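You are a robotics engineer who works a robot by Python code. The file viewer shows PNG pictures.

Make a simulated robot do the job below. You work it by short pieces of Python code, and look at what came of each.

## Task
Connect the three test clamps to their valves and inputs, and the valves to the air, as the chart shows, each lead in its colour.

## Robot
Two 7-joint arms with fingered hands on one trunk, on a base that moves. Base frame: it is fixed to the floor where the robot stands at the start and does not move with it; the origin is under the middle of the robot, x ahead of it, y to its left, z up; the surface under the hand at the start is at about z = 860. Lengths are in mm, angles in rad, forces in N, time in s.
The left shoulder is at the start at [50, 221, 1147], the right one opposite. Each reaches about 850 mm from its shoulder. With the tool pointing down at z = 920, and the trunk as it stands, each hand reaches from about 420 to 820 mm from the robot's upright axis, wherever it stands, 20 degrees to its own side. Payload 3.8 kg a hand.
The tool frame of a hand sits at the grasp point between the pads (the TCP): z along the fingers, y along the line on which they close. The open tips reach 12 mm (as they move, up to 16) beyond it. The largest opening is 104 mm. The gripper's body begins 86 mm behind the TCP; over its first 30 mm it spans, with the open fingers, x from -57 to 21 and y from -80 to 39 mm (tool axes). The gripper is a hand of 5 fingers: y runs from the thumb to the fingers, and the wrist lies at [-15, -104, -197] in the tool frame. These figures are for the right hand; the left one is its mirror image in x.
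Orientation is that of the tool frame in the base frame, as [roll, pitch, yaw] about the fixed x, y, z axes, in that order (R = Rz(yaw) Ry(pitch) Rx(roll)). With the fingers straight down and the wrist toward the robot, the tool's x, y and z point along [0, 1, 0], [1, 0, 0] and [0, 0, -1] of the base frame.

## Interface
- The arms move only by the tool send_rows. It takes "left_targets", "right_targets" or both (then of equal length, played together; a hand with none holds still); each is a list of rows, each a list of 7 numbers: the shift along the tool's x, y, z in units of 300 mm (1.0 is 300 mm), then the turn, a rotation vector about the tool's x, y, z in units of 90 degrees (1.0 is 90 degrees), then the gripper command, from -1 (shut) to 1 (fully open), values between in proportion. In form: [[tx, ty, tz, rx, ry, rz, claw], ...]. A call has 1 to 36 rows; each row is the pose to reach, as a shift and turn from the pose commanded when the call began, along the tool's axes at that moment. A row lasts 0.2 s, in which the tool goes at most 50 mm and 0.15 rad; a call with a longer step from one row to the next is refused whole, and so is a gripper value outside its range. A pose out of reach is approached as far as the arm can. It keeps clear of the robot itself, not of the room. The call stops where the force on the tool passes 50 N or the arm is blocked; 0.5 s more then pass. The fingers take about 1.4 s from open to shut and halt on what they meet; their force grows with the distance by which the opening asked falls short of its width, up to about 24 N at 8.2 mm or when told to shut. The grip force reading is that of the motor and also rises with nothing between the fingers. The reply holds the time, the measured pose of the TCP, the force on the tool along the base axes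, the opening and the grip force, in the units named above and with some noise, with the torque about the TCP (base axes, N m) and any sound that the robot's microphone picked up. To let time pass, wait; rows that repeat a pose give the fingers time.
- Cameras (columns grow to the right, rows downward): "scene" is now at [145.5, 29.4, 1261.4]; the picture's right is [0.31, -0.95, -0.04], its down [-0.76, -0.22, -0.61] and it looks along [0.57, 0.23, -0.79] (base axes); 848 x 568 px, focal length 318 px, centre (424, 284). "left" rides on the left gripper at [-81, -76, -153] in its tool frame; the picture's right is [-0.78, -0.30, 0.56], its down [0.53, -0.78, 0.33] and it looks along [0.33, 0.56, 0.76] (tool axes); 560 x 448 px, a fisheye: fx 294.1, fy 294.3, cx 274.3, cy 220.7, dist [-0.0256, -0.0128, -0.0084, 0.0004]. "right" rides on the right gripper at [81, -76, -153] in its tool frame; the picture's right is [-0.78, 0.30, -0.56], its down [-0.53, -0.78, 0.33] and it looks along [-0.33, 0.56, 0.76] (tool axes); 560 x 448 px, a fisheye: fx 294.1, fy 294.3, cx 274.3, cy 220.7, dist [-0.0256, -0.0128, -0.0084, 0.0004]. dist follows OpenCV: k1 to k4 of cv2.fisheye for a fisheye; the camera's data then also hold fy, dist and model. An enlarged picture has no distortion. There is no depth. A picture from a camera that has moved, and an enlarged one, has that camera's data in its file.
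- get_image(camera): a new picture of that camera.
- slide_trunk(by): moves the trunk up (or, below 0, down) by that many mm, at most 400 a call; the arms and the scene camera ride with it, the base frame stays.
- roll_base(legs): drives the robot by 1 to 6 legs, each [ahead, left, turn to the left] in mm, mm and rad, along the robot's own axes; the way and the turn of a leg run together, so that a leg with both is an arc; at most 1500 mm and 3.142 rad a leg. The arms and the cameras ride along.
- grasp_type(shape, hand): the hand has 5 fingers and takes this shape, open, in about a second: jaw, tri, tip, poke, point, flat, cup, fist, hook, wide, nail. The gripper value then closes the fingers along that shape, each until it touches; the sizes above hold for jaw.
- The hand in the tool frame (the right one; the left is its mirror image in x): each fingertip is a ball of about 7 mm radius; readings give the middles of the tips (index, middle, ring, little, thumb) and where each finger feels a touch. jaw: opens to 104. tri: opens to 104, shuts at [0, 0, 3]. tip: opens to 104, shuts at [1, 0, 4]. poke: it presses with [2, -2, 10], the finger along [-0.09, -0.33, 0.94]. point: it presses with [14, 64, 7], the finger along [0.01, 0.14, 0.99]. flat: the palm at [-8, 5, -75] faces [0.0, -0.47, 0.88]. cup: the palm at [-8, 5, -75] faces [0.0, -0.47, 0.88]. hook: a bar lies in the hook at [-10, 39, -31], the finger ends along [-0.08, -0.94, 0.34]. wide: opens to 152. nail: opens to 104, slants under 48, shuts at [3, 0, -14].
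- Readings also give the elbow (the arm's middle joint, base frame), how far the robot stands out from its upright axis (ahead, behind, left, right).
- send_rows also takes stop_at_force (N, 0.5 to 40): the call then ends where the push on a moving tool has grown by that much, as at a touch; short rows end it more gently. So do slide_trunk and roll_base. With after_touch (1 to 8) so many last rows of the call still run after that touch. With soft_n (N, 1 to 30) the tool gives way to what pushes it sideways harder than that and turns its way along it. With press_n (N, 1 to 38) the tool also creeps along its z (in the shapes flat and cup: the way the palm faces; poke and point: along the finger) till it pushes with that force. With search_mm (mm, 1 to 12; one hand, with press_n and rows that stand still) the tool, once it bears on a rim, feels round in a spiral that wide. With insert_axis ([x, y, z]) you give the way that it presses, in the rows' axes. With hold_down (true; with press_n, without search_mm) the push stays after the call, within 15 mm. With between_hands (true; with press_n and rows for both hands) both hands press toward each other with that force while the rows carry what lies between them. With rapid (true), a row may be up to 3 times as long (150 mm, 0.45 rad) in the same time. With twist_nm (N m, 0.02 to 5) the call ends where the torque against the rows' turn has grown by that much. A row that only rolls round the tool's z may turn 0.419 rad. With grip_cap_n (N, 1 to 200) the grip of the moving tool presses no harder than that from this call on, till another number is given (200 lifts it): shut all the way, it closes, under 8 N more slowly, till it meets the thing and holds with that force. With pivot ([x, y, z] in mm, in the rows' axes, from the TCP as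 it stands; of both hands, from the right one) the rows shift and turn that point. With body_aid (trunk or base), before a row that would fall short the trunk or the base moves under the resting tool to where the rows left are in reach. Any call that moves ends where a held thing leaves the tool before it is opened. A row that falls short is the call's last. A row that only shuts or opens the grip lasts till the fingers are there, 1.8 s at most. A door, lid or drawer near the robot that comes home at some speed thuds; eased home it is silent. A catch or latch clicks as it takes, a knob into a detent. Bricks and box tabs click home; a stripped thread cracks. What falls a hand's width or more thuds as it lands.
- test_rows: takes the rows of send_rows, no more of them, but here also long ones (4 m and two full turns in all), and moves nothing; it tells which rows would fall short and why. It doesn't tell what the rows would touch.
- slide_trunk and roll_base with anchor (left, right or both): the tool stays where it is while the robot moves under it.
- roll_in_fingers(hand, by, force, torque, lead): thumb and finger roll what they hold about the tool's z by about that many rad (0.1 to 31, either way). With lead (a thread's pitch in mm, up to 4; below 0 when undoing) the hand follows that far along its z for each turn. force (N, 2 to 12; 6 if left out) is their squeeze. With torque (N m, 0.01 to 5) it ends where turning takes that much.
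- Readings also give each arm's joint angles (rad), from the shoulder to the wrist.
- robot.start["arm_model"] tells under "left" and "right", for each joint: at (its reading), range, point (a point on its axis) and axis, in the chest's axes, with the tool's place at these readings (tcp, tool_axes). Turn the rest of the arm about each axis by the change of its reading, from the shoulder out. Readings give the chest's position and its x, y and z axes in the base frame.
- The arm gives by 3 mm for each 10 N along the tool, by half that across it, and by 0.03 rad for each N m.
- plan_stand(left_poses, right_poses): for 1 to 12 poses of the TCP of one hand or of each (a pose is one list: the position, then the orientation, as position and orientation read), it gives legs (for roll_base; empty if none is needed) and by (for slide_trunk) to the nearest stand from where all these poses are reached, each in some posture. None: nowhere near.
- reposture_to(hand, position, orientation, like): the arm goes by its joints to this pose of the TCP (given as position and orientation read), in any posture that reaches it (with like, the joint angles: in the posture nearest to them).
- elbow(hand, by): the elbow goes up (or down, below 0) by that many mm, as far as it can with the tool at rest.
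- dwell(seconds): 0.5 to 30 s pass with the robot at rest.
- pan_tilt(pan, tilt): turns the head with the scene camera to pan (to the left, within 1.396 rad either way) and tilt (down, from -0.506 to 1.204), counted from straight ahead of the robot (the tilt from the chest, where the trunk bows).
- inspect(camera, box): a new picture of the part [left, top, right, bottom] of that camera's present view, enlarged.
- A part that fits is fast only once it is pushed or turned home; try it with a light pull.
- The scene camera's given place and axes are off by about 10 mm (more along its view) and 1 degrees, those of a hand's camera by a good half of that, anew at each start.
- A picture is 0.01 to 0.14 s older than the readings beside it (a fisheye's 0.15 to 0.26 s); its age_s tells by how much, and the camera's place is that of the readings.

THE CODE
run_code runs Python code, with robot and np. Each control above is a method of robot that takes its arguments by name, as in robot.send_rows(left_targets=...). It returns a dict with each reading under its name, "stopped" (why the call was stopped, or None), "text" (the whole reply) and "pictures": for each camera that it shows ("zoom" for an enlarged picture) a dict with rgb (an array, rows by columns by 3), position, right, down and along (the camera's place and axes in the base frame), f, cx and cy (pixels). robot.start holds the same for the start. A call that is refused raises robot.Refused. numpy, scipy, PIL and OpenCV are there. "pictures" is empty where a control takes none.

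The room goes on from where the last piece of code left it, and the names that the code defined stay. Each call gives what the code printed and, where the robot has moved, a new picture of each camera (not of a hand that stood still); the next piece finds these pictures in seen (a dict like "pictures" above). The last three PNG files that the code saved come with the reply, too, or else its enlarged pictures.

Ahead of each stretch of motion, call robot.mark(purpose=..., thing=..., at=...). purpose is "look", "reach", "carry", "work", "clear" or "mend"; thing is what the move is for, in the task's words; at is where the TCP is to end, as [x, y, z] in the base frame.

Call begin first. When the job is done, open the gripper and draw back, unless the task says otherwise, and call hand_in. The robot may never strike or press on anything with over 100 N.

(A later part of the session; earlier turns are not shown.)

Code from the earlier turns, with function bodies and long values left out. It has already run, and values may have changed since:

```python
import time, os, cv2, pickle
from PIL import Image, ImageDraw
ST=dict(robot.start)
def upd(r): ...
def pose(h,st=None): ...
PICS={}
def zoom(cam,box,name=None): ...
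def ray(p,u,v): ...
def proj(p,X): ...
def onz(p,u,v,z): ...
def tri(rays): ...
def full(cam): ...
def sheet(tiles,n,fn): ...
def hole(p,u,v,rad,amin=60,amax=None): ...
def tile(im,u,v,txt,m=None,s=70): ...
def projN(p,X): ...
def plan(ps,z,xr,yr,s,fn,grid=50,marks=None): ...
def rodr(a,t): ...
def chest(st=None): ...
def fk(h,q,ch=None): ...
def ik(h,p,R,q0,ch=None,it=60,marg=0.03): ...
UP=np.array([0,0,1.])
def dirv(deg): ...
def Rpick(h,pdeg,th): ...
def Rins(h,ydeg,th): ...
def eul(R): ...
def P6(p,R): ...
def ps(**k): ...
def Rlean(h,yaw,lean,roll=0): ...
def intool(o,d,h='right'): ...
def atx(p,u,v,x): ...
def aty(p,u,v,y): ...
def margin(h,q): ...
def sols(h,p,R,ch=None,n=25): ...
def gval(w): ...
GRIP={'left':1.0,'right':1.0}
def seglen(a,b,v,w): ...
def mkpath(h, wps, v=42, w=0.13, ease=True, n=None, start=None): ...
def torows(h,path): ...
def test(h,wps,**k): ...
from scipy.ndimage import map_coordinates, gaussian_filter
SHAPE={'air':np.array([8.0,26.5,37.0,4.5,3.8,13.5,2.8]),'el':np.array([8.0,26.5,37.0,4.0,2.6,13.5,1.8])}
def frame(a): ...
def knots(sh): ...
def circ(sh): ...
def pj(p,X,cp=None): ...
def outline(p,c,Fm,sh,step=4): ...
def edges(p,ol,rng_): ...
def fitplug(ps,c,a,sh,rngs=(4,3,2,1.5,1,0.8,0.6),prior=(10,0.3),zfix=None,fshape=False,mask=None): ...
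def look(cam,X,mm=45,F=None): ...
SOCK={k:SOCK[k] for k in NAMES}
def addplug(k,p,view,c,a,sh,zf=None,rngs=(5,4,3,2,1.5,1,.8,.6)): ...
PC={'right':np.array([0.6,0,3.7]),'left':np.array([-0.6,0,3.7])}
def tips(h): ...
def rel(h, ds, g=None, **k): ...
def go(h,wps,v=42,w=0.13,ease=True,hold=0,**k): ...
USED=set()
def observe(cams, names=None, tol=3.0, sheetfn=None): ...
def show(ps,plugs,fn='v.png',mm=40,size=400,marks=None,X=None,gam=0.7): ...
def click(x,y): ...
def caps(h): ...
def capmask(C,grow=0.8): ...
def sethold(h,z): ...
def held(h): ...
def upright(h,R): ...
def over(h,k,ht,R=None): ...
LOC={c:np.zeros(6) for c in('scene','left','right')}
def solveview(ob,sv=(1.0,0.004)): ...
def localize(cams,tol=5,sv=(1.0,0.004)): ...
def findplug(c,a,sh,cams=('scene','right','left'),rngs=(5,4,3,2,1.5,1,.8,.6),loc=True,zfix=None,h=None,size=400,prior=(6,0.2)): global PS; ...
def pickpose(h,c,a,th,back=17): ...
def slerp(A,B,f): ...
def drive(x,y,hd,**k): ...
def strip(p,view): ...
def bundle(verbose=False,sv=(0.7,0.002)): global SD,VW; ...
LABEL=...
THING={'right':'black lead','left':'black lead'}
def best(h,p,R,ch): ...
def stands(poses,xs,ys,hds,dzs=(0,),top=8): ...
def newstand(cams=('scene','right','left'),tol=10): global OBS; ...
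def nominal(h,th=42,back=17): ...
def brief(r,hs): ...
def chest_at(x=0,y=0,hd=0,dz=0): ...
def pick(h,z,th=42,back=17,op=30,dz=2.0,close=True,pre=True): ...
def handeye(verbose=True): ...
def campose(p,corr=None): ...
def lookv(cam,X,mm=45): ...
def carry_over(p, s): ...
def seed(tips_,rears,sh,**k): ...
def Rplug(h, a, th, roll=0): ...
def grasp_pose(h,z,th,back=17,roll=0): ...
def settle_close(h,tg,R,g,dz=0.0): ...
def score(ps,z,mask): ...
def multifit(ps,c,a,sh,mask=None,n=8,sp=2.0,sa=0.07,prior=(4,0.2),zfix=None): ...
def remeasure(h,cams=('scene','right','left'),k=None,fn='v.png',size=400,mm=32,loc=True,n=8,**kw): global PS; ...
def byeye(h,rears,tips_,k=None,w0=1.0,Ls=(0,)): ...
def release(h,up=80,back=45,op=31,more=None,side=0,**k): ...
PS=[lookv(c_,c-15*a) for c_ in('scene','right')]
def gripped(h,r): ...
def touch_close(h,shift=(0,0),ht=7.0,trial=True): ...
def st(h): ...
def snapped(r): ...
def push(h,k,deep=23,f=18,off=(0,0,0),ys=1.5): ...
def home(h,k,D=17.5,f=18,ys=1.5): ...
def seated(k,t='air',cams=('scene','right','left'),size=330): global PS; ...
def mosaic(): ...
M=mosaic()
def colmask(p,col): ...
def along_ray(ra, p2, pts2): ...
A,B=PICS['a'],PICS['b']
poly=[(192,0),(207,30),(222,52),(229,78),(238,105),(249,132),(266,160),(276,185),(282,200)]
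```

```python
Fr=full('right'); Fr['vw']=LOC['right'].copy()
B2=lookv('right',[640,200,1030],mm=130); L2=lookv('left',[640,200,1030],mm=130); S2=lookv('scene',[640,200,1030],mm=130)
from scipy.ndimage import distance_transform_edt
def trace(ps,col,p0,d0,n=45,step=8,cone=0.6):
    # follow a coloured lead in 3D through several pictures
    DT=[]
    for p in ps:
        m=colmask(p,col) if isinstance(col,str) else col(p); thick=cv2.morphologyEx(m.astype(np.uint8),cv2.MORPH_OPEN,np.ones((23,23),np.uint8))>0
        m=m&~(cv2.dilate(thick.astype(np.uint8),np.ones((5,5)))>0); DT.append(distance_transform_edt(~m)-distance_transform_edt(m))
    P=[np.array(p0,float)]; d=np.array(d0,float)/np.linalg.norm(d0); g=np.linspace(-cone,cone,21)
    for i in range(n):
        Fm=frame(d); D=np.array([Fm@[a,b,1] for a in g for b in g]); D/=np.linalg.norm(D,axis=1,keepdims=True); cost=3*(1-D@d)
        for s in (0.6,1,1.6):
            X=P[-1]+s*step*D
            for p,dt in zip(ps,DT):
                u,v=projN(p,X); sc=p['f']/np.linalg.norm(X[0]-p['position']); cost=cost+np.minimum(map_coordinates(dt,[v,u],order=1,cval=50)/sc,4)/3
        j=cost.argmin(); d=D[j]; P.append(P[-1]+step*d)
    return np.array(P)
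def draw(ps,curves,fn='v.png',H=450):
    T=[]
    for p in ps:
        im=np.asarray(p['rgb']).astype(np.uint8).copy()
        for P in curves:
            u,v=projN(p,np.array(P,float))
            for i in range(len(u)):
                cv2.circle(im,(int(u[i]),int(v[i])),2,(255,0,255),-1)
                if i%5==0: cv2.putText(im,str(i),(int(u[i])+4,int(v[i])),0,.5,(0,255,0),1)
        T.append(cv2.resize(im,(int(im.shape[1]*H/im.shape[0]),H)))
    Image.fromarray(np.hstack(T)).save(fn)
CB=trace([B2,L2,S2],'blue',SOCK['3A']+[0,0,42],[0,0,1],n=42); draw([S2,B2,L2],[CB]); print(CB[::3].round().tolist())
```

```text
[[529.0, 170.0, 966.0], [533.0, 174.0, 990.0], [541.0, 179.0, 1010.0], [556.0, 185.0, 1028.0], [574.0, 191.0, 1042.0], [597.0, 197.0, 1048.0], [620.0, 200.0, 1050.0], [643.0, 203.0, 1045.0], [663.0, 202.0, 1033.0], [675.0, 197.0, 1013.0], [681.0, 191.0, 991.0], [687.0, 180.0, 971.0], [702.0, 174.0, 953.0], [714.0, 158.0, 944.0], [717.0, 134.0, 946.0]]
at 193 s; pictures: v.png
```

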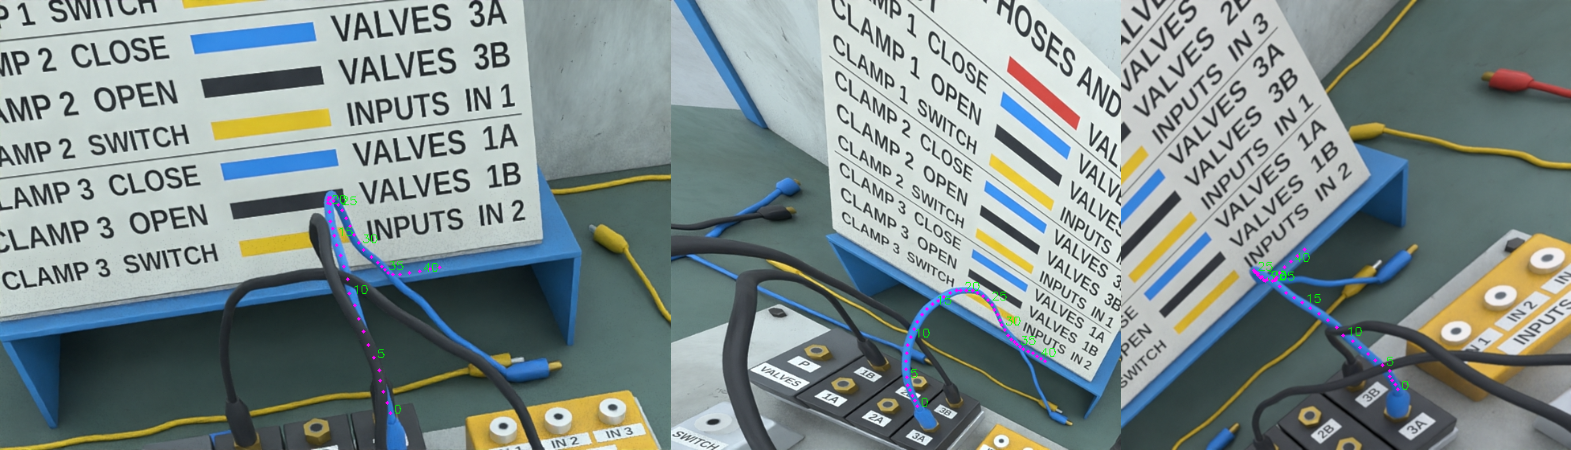

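```python
gc=CB[30].copy(); tc=CB[32]-CB[28]; tc/=np.linalg.norm(tc); print(gc,tc)
Rc=Rins('right',-3,42); tgc=gc-Rc@PC['right']; hh=np.cross(UP,Rc[:,1])
robot.mark(purpose='reach',thing='blue lead, to bring its free end out',at=tgc.tolist())
W=[(tgc-75*hh+[-15,0,45],Rc,gval(36)),(tgc-25*hh+[0,0,8],Rc,gval(36),25),(tgc,Rc,gval(36),12)]
t=test('right',W); print(t)
if t.startswith('every'):
    r=go('right',W,hold=2)
    localize(['scene','right','left']); PS=[lookv(c_,gc,mm=60) for c_ in('scene','right','left')]; t=tips('right')
    show(PS,[],X=gc,marks={'i':t[0],'t':t[1],'c':gc},mm=45)
```

```text
[681.49 191.33 990.62] [ 0.19 -0.39 -0.9 ]
every row is in reach
right fingertips at the last pose, as now bent (base frame): [[702.0, 190.0, 991.0], [677.0, 150.0, 1024.0], [672.0, 133.0, 1018.0], [670.0, 120.0, 1016.0], [660.0, 191.0, 992.0]]
right t 195.8 p [679.3, 188.8, 994.7] F [-1.0, -0.1, 0.3] w 34.9 g 0.1 q [1.54, 0.22, -1.87, 0.92, 1.68, -0.34, 1.01]
  err [-2.04  0.39  1.73] [-0.05  0.2   0.27]
scene n=14 was 1.61 now 0.07/0.22 ; right n=2 was 1.41 now 0.02/0.02 ; left n=14 was 3.08 now 0.09/0.17
at 196 s; pictures: scene, right, v.png
```

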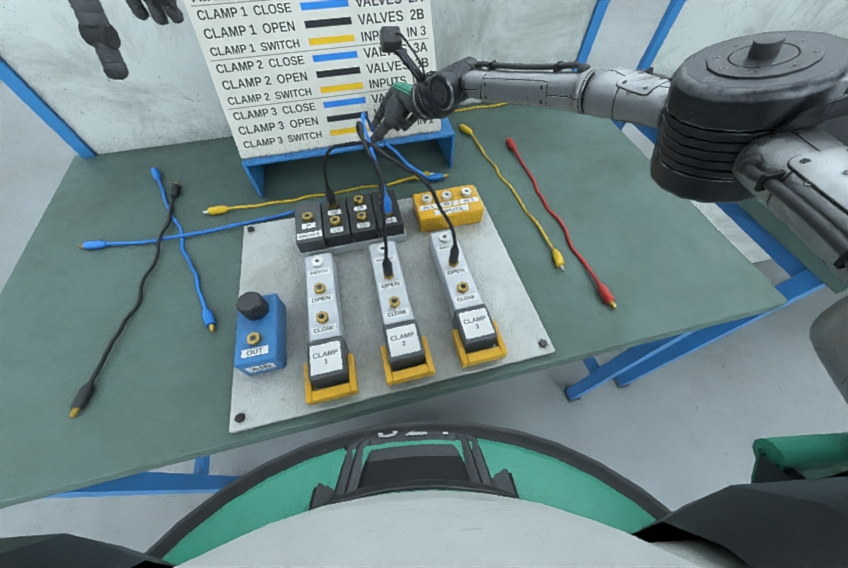

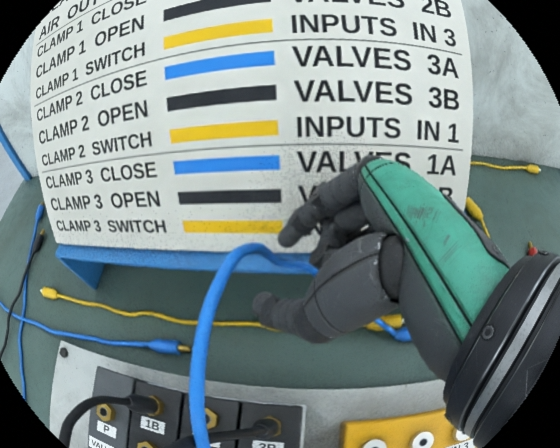

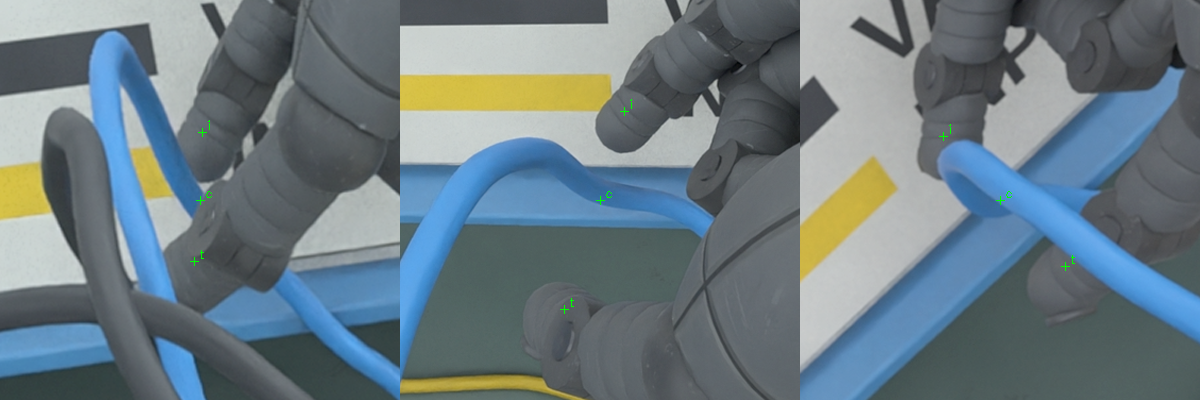

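```python
r=rel('right',[[0,0,0]]*2,g=-1,grip_cap_n=12); st('right')
PS=[lookv(c_,gc,mm=60) for c_ in('scene','right','left')]; t=tips('right'); show(PS,[],X=gc,mm=35,size=330)
```

```text
right t 197.7 p [679.3, 188.7, 994.8] F [0.0, -0.4, -0.3] w 0.0 g 12.2 q [1.54, 0.22, -1.87, 0.92, 1.68, -0.34, 1.01]
  tips [2.4, 4.0, 3.7] [-0.1, -11.7, 4.0]
at 198 s; pictures: scene, right, v.png
```

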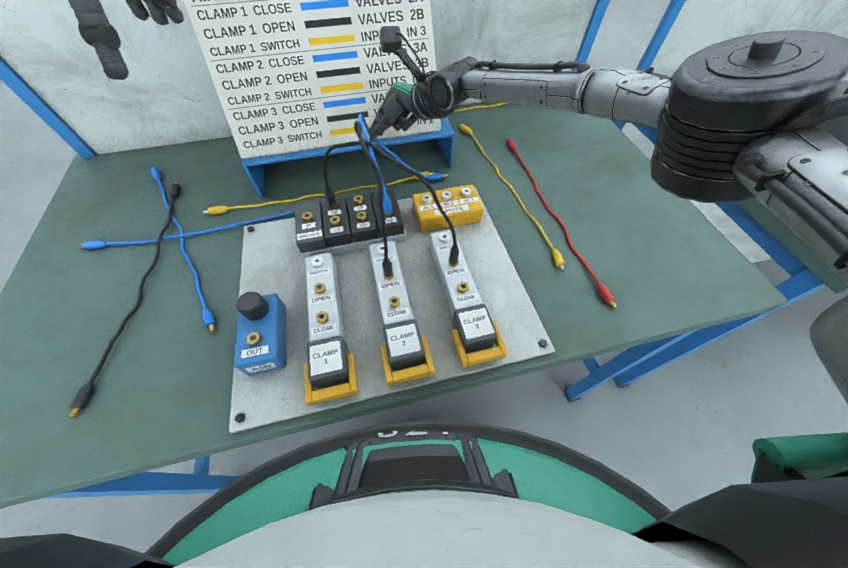

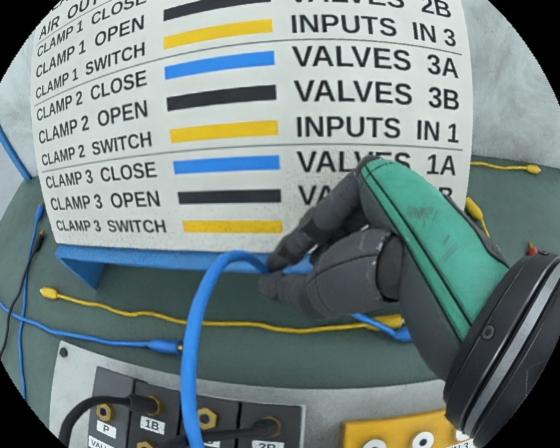

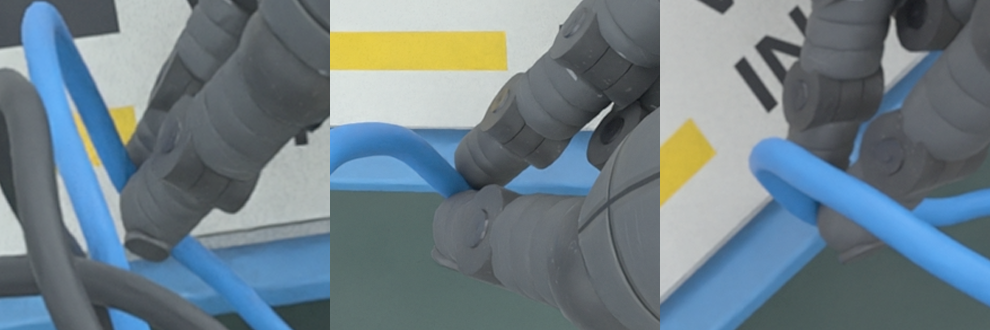

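```python
robot.mark(purpose='mend',thing='blue lead',at=(tgc+5*hh).tolist())
d=5*hh+[0,0,0]
r=rel('right',[[0,0,0],d*0.6,d,d,d],g=[gval(26)]*5); 
localize(['scene','right','left']); PS=[lookv(c_,gc,mm=60) for c_ in('scene','right','left')]; show(PS,[],X=gc,mm=35,size=400,marks={'c':gc})
```

```text
right t 199.5 p [680.4, 194.4, 995.0] F [0.4, -0.5, 0.9] w 28.0 g 0.2 q [1.54, 0.21, -1.87, 0.91, 1.68, -0.35, 1.02]
scene n=14 was 1.59 now 0.08/0.18 ; right n=2 was 1.25 now 0.01/0.01 ; left n=14 was 3.03 now 0.10/0.19
at 200 s; pictures: scene, right, v.png
```

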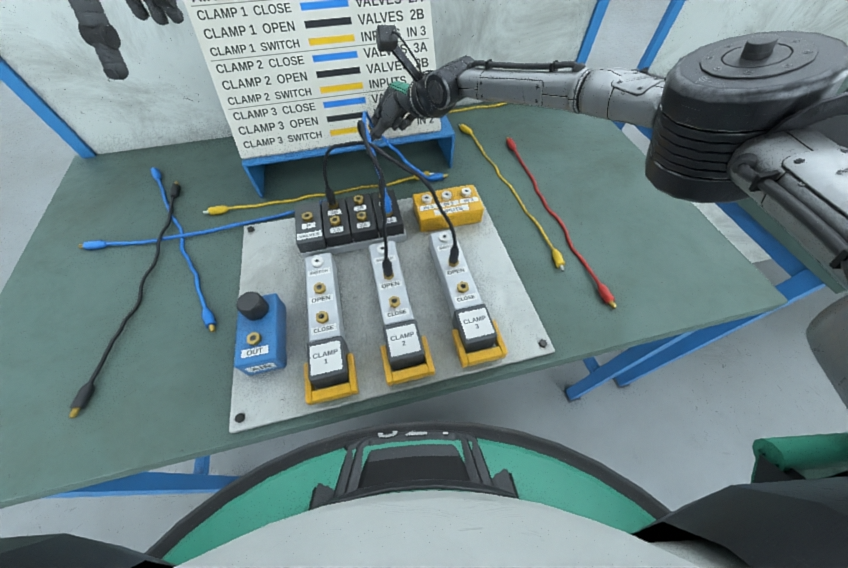

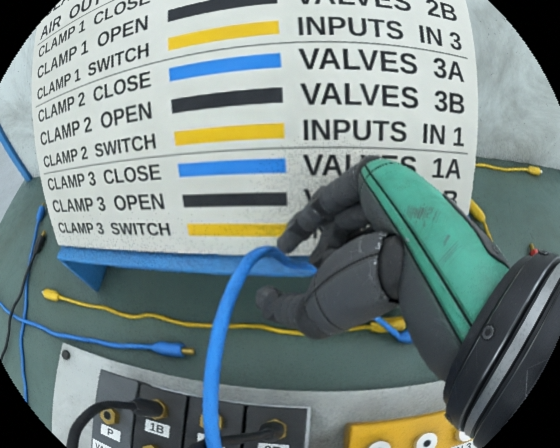

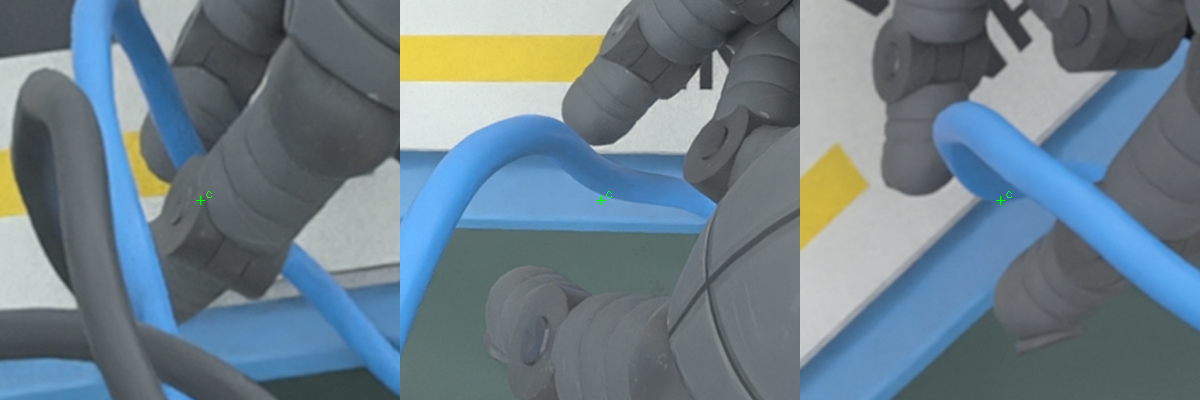

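```python
r=rel('right',[[0,0,0]]*2,g=-1,grip_cap_n=12); st('right')
PS=[lookv(c_,gc,mm=60) for c_ in('scene','right','left')]; show(PS,[],X=gc,mm=35,size=330)
```

```text
right t 201.4 p [680.4, 194.4, 995.1] F [0.6, 0.1, 0.2] w 0.0 g 12.0 q [1.54, 0.21, -1.87, 0.91, 1.68, -0.35, 1.02]
  tips [1.1, 6.2, 4.6] [1.1, -7.9, 4.2]
at 202 s; pictures: scene, right, v.png
```

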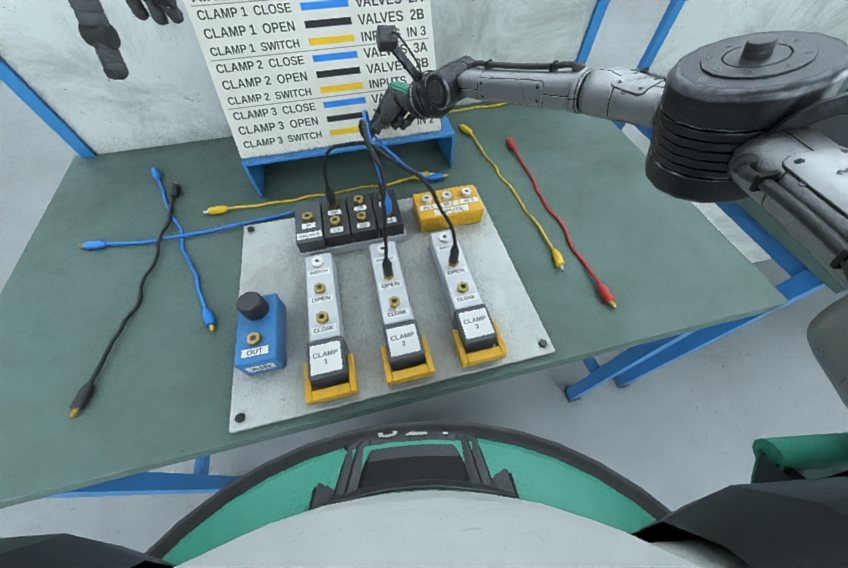

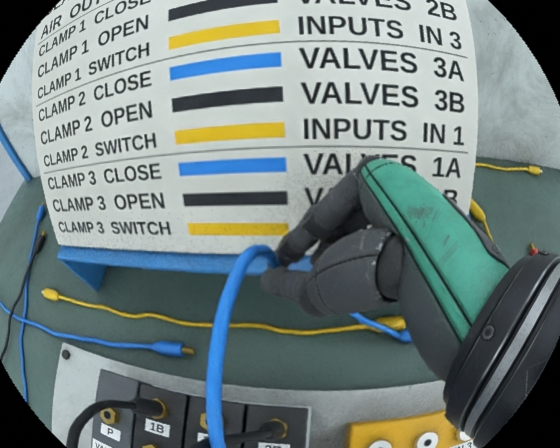

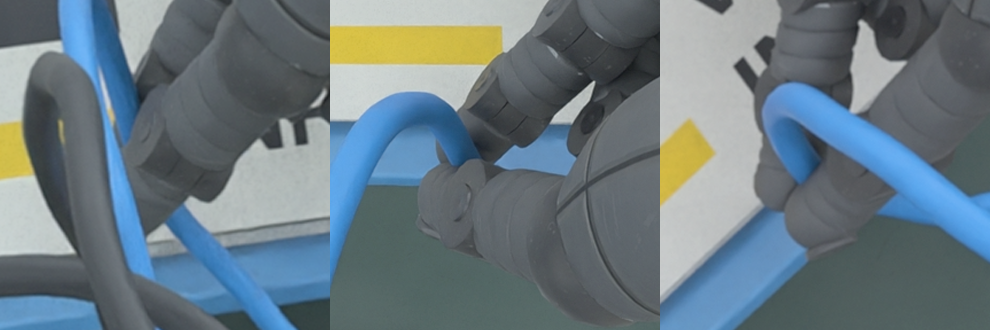

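```python
robot.mark(purpose='carry',thing='blue lead, free end to the open table',at=[595,-45,1050])
W=[([662,150,1065],Rins('right',2,30),-1,25),([640,60,1125],Rins('right',8,18),-1,28),([605,-20,1115],Rins('right',12,8),-1,25),([595,-45,1050],Rins('right',12,0),-1,20)]
t=test('right',W); print(t)
if t.startswith('every'): r=go('right',W,hold=3)
```

```text
every row is in reach
right fingertips at the last pose, as now bent (base frame): [[599.0, -43.0, 1045.0], [594.0, -55.0, 1100.0], [594.0, -72.0, 1108.0], [595.0, -83.0, 1114.0], [587.0, -47.0, 1045.0]]
right t 205.6 p [596.2, -44.9, 1048.1] F [-1.1, 1.3, 0.1] w 0.0 g 12.2 q [1.94, 0.76, -2.05, 1.57, 1.4, -0.79, 0.72]
  err [ 1.2  0.1 -1.9] [0.09 0.11 0.04]
at 206 s; pictures: scene, right
```

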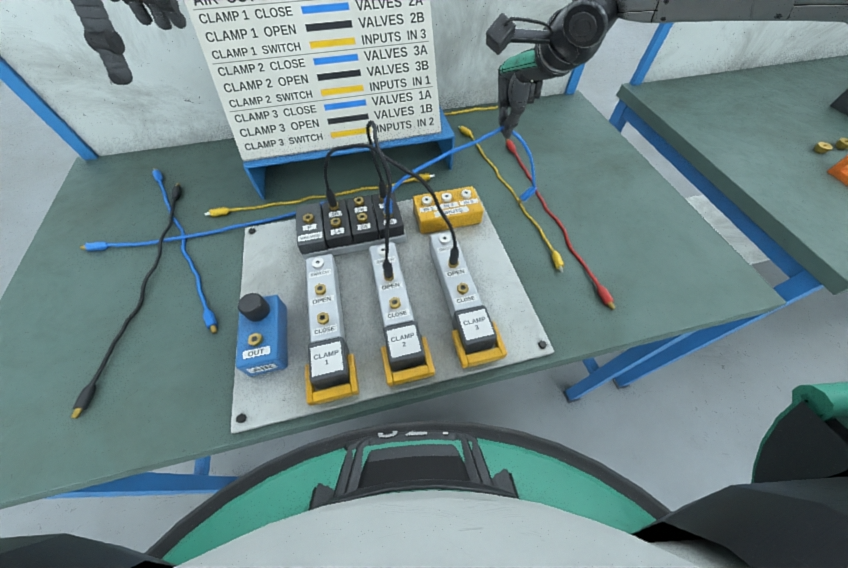

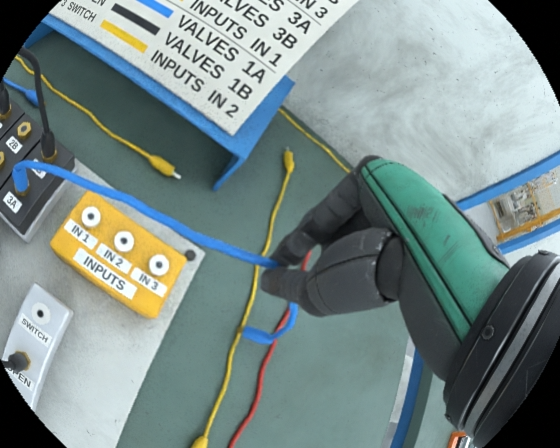

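```python
localize(['scene','right']); X=np.array([605,-135,885.]); PS=[lookv(c_,X,mm=70) for c_ in('scene','right')]; show(PS,[],X=X,mm=65,size=500)
```

```text
scene n=15 was 1.64 now 0.09/0.18 ; right n=5 was 2.11 now 0.04/0.05
at 206 s; pictures: v.png
```

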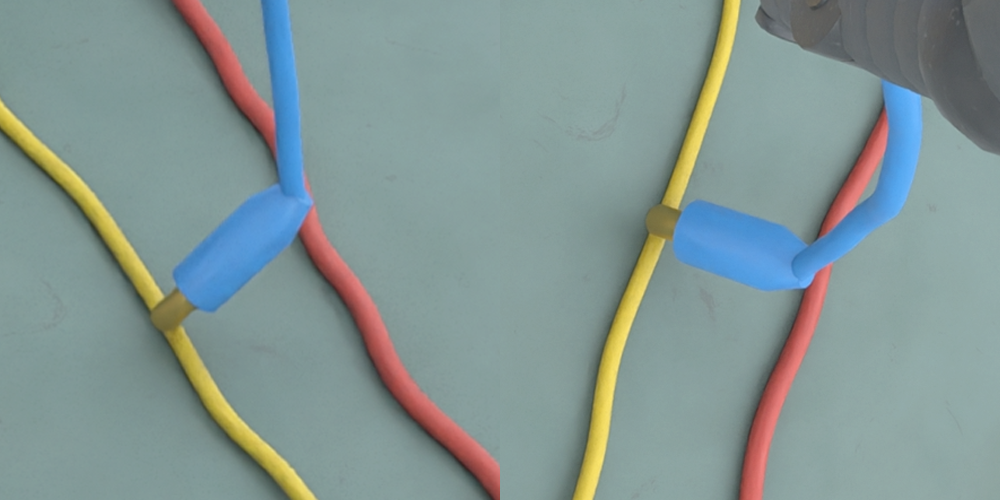

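```python
c,a=seed([(164,319),(654,219)],[(297,194),(806,268)],SHAPE['air']); print(c,a)
print(ST['right_position'],ST['right_ft_force'])
```

```text
tip (array([ 601.3 , -115.98,  865.55]), [0.5406183419195107, 0.5406183419196352]) rear (array([ 604.3 , -141.69,  903.66]), [0.07693869655651871, 0.07693869655654462]) len 46.1
[ 602.02 -122.14  874.68] [-0.06  0.56 -0.83]
[596.2, -44.9, 1048.1] [-1.1, 1.3, 0.1]
at 206 s; pictures: none, as the robot has not moved
```

```python
R=pose('right')[1]
r=go('right',[([594,-40,1072],R,-1,8),([590,-68,1058],R,-1,6)],hold=4,stop_at_force=3)
localize(['scene','right']); X=np.array([600,-150,895.]); PS=[lookv(c_,X,mm=70) for c_ in('scene','right')]; show(PS,[],X=X,mm=65,size=450)
```

```text
right t 208.0 p [592.5, -39.6, 1068.9] F [-0.5, 3.0, -1.6] w 0.0 g 12.6 q [1.97, 0.78, -2.02, 1.6, 1.41, -0.84, 0.72]
   STOPPED: stopped in row 5 (right hand): the force on the tool changed by as much as was asked; the commanded pose now lies on the row's line, as far along as the tool got {}
  err [ 2.5 28.4 10.9] [0. 0. 0.]
scene n=15 was 1.54 now 0.07/0.16 ; right n=6 was 1.85 now 0.04/0.06
at 209 s; pictures: scene, right, v.png
```

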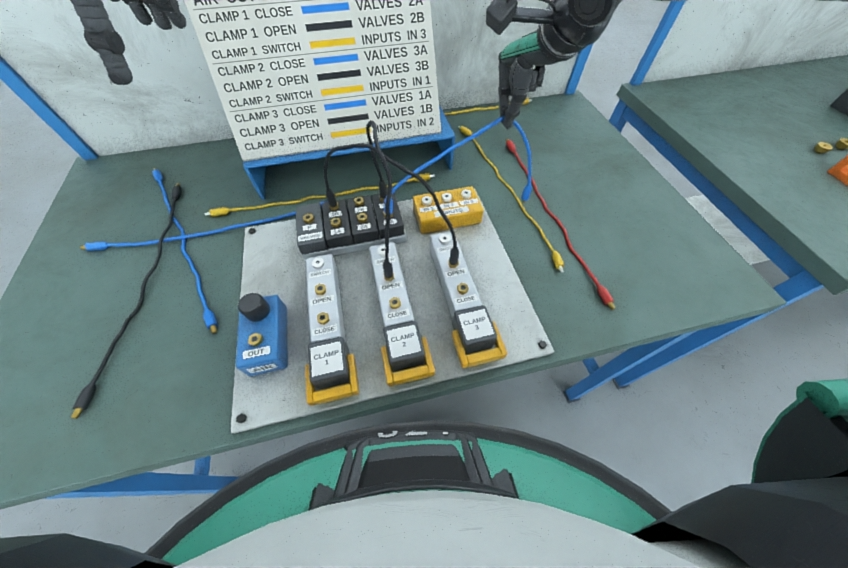

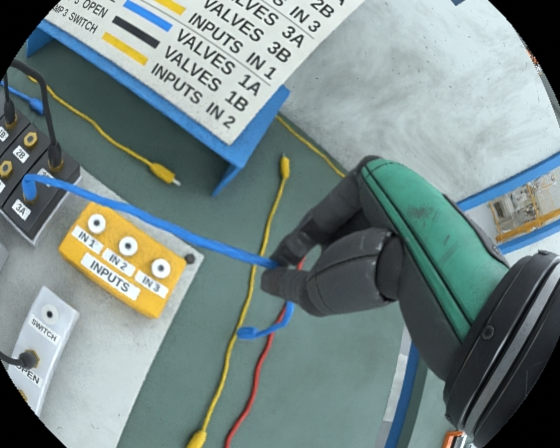

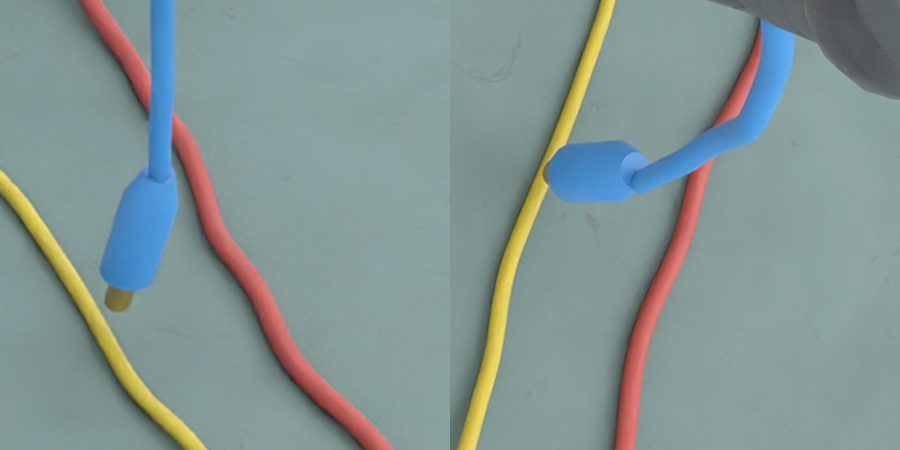

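```python
R1=Rins('right',14,-32)
W=[([590,-38,1045],slerp(R,R1,0.8),-1,10),([590,-46,1025],R1,-1,8)]
t=test('right',W); print(t)
r=go('right',W,w=0.08,hold=5)
localize(['scene','right']); X=np.array([610,-160,895.]); PS=[lookv(c_,X,mm=70) for c_ in('scene','right')]; show(PS,[],X=X,mm=65,size=450)
```

```text
every row is in reach
right fingertips at the last pose, as now bent (base frame): [[594.0, -47.0, 1021.0], [582.0, -25.0, 1079.0], [582.0, -36.0, 1095.0], [582.0, -44.0, 1105.0], [582.0, -51.0, 1022.0]]
right t 212.2 p [591.1, -45.7, 1025.4] F [-0.3, 0.7, 0.0] w 0.0 g 11.9 q [1.94, 0.53, -2.16, 1.65, 0.92, -1.12, 0.95]
  err [1.1 0.3 0.4] [ 0.11 -0.1   0.13]
scene n=15 was 1.60 now 0.07/0.16 ; right n=3 was 2.60 now 0.04/0.06
at 212 s; pictures: scene, right, v.png
```

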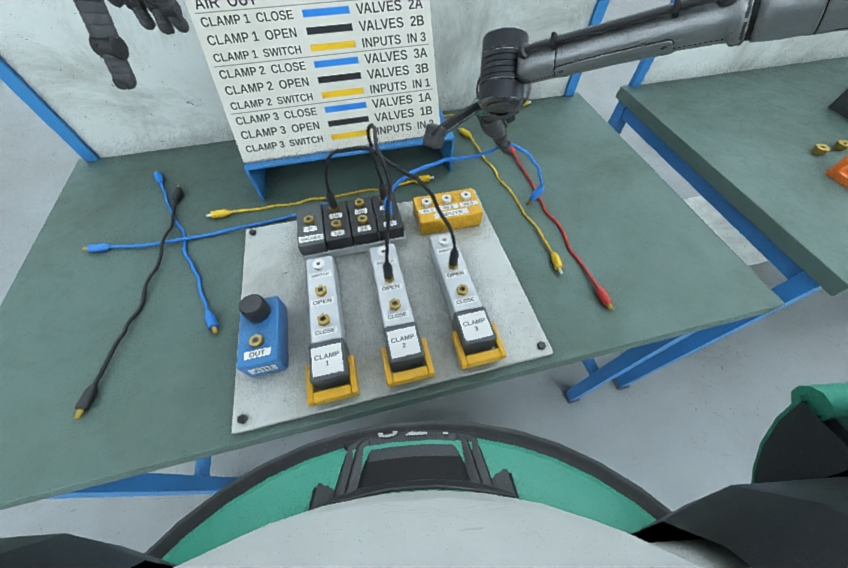

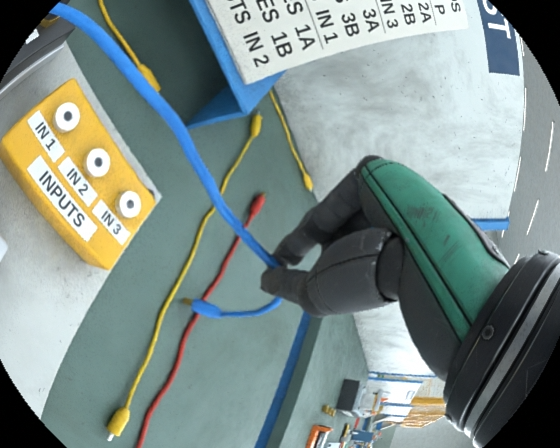

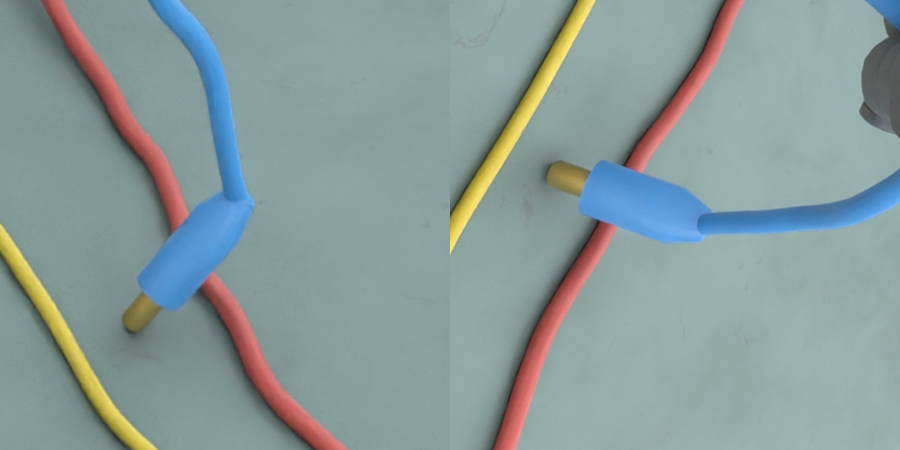

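```python
R2=Rins('right',14,-38)
r=go('right',[([592,-53,1040],R2,-1,6)],w=0.05,hold=3,stop_at_force=3.5)
localize(['scene','right']); X=np.array([600,-170,895.]); PS=[lookv(c_,X,mm=70) for c_ in('scene','right')]; show(PS,[],X=X,mm=65,size=450)
```

```text
right t 214.0 p [592.0, -55.1, 1039.9] F [-1.1, 3.0, -0.7] w 0.0 g 11.5 q [1.96, 0.5, -2.18, 1.65, 0.9, -1.19, 0.93]
  err [ 0.  -2.1 -0.1] [ 0.1   0.14 -0.21]
scene n=15 was 1.60 now 0.08/0.15 ; right n=3 was 2.30 now 0.03/0.04
at 216 s; pictures: scene, right, v.png
```

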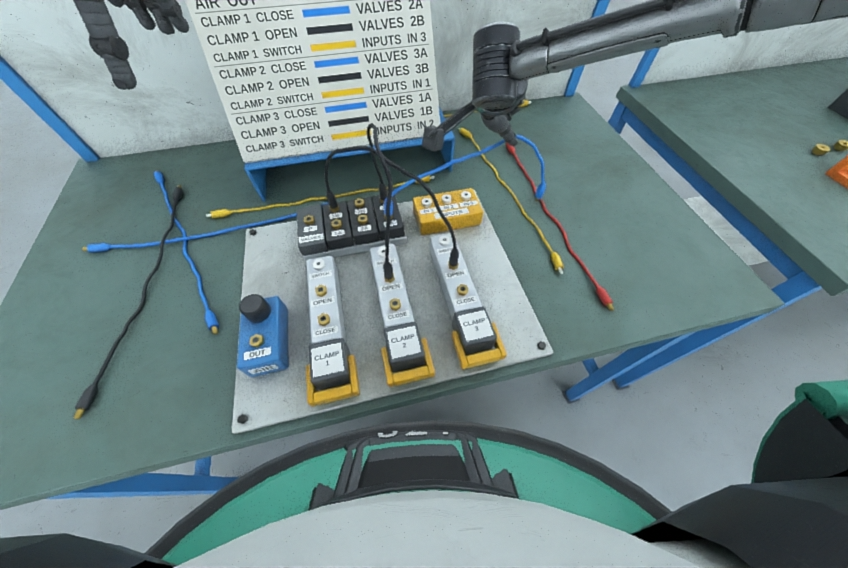

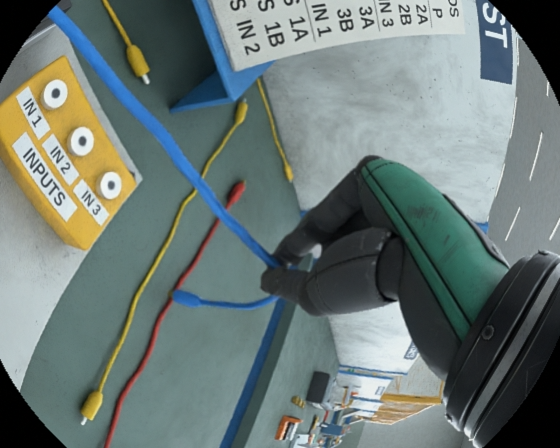

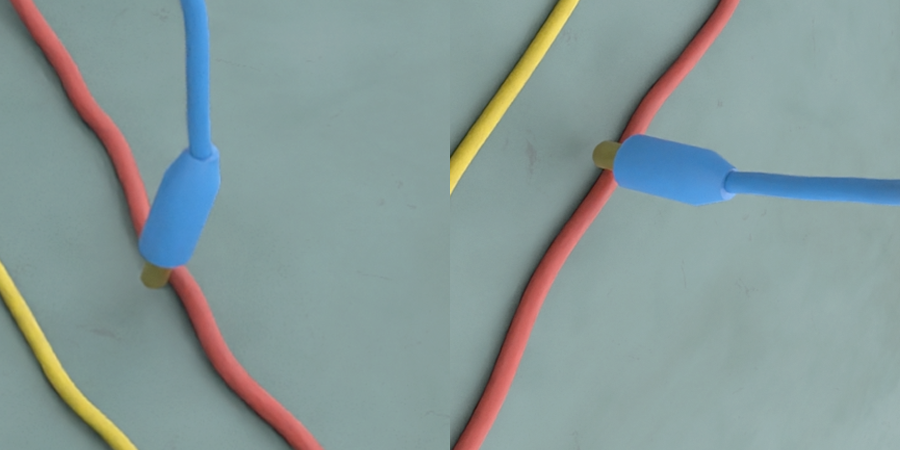

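```python
R3=Rins('right',14,-56)
W=[([591,-56,1022],R3,-1,6)]
t=test('right',W); print(t)
r=go('right',W,w=0.06,hold=4,stop_at_force=3.5)
localize(['scene']); LOC['right']=np.zeros(6); X=np.array([600,-175,895.]); PS=[lookv(c_,X,mm=70) for c_ in('scene','right')]; show(PS,[],X=X,mm=65,size=450)
```

```text
every row is in reach
right fingertips at the last pose, as now bent (base frame): [[594.0, -57.0, 1018.0], [577.0, -14.0, 1061.0], [576.0, -18.0, 1080.0], [575.0, -21.0, 1092.0], [583.0, -61.0, 1019.0]]
right t 218.2 p [589.0, -55.4, 1024.5] F [-0.6, 0.9, 0.5] w 0.0 g 11.7 q [1.86, 0.38, -2.18, 1.62, 0.69, -1.44, 0.9]
  err [-2.   0.6  2.5] [0.16 0.16 0.17]
scene n=15 was 1.57 now 0.09/0.20
at 219 s; pictures: scene, right, v.png
```

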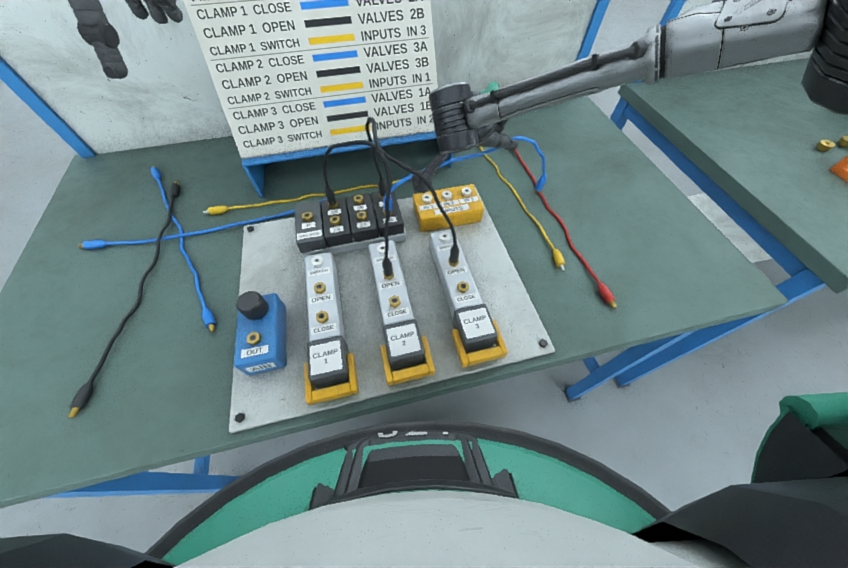

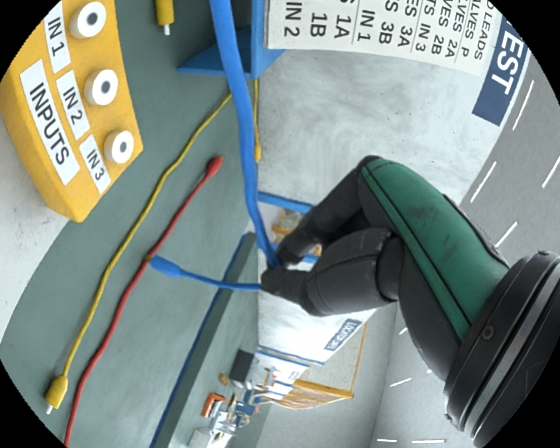

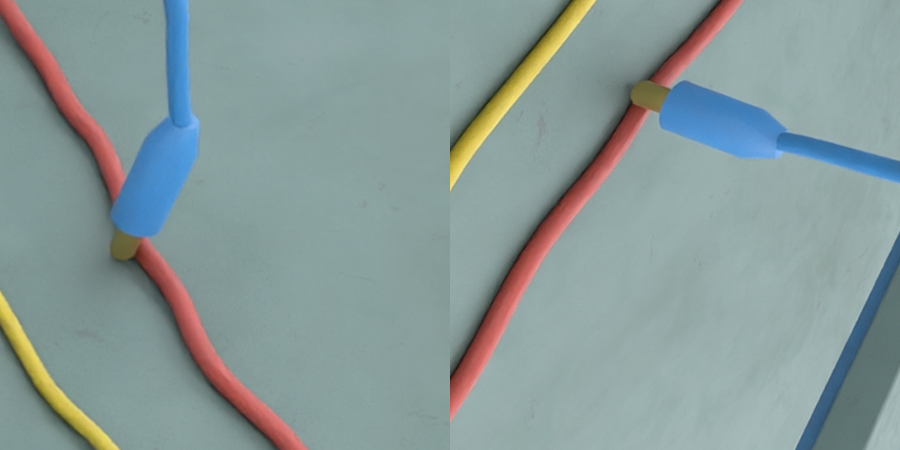

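```python
W=[([585,-28,1026],Rins('right',14,-50),-1,10),([582,-8,1018],Rins('right',14,-25),-1,10),([580,0,1005],Rins('right',14,-15),-1,10)]
r=go('right',W,w=0.09,hold=2)
localize(['scene']); X=np.array([610,-140,875.]); PS=[lookv(c_,X,mm=70) for c_ in('scene','right')]; show(PS,[],X=X,mm=65,size=450)
```

```text
right t 222.4 p [580.4, -2.3, 1002.6] F [-0.1, 0.1, 0.0] w 0.0 g 12.1 q [1.77, 0.62, -1.92, 1.64, 0.97, -1.05, 0.93]
  err [ 0.4 -2.3 -2.4] [-0.27 -0.39  0.08]
scene n=15 was 1.55 now 0.08/0.17
at 222 s; pictures: scene, right, v.png
```

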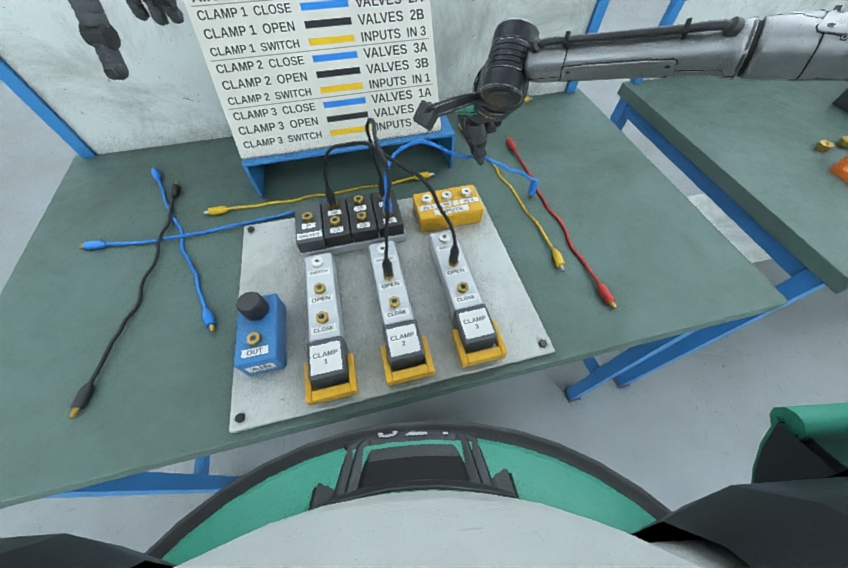

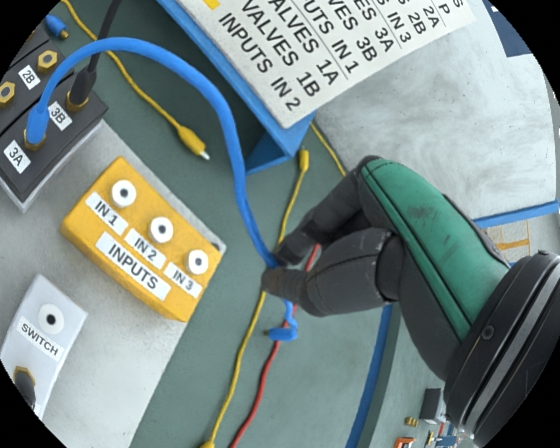

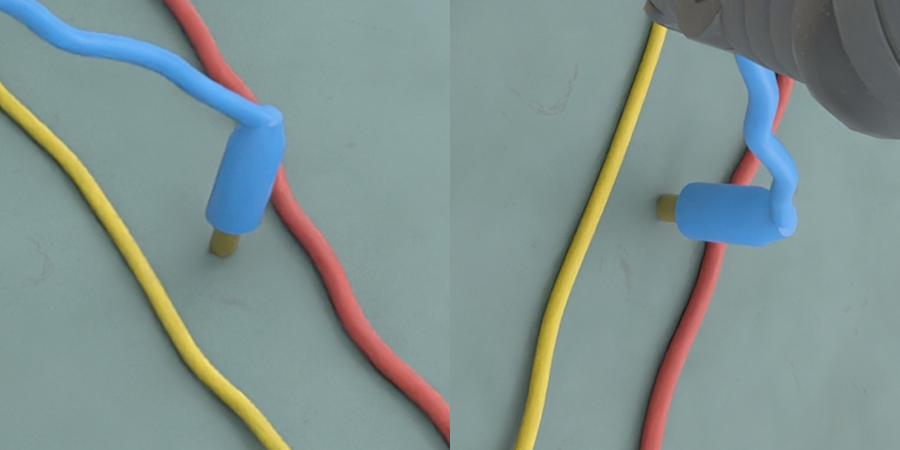

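```python
R=pose('right')[1]
W=[([574,22,992],R,-1,9),([574,32,965],R,-1,10),([580,8,952],R,-1,10),([586,-12,950],R,-1,10)]
r=go('right',W,hold=2)
localize(['scene']); X=np.array([615,-145,870.]); PS=[lookv(c_,X,mm=70) for c_ in('scene','right')]; show(PS,[],X=X,mm=65,size=450)
```

```text
right t 225.5 p [586.6, -11.7, 949.8] F [0.3, 0.7, -0.5] w 0.0 g 12.1 q [1.66, 0.61, -1.95, 1.57, 0.87, -0.96, 0.97]
  err [ 0.6  0.3 -0.2] [0. 0. 0.]
scene n=15 was 1.59 now 0.07/0.19
at 226 s; pictures: scene, right, v.png
```

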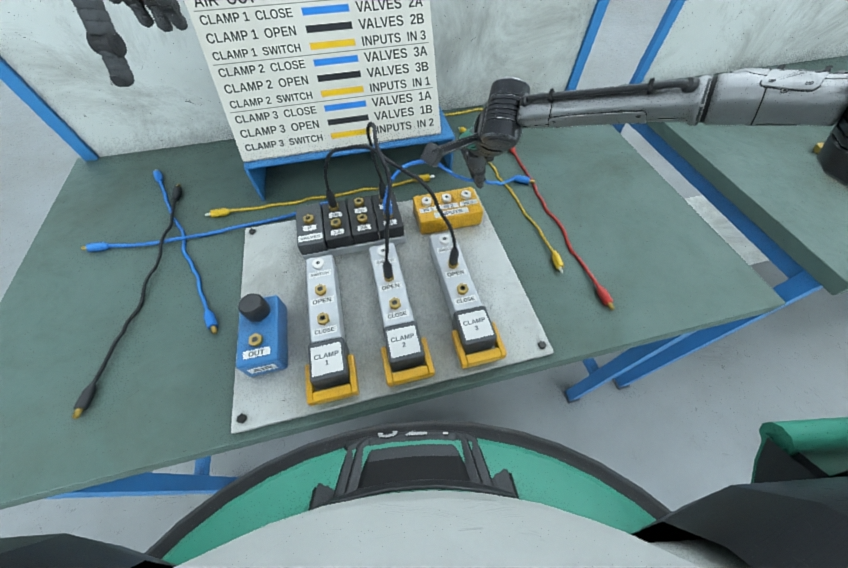

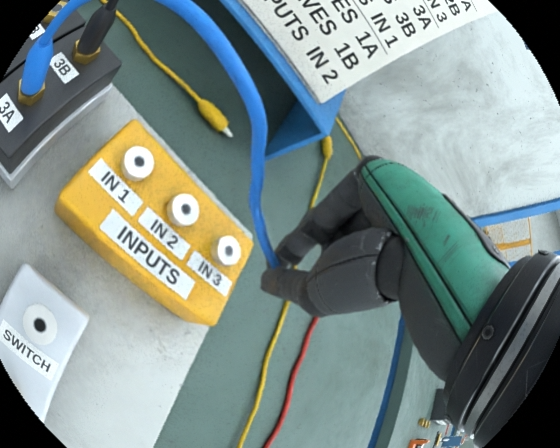

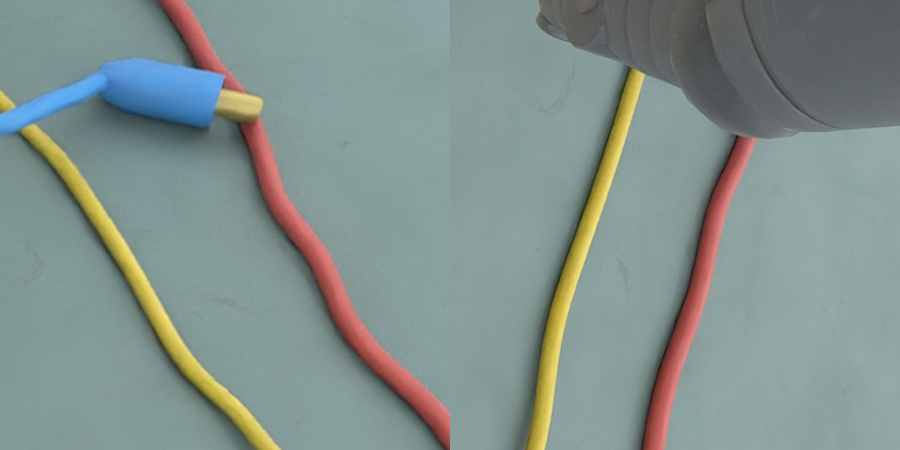

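```python
p0,R0=pose('right'); GRIP['right']=gval(28)
robot.mark(purpose='clear',thing='blue lead',at=[600,-70,1060])
P=[(p0,R0,gval(28))]+mkpath('right',[(p0+[0,0,40],R0,gval(28),15),(np.array([610,-80,1050.]),Rins('right',5,-30),gval(28),28)]); P+=[P[-1]]*2
r=upd(robot.send_rows(right_targets=torows('right',P),grip_cap_n=200)); brief(r,['right'])
localize(['scene','right']); X=np.array([660,-145,870.]); PS=[lookv(c_,X,mm=70) for c_ in('scene','right')]; show(PS,[],X=X,mm=65,size=450)
```

```text
right t 228.5 p [608.8, -78.4, 1048.4] F [0.0, 0.1, -0.7] w 29.6 g 0.1 q [1.84, 0.58, -1.97, 1.52, 0.94, -1.25, 0.86]
scene n=15 was 1.65 now 0.08/0.16 ; right n=0
at 229 s; pictures: scene, right, v.png
```

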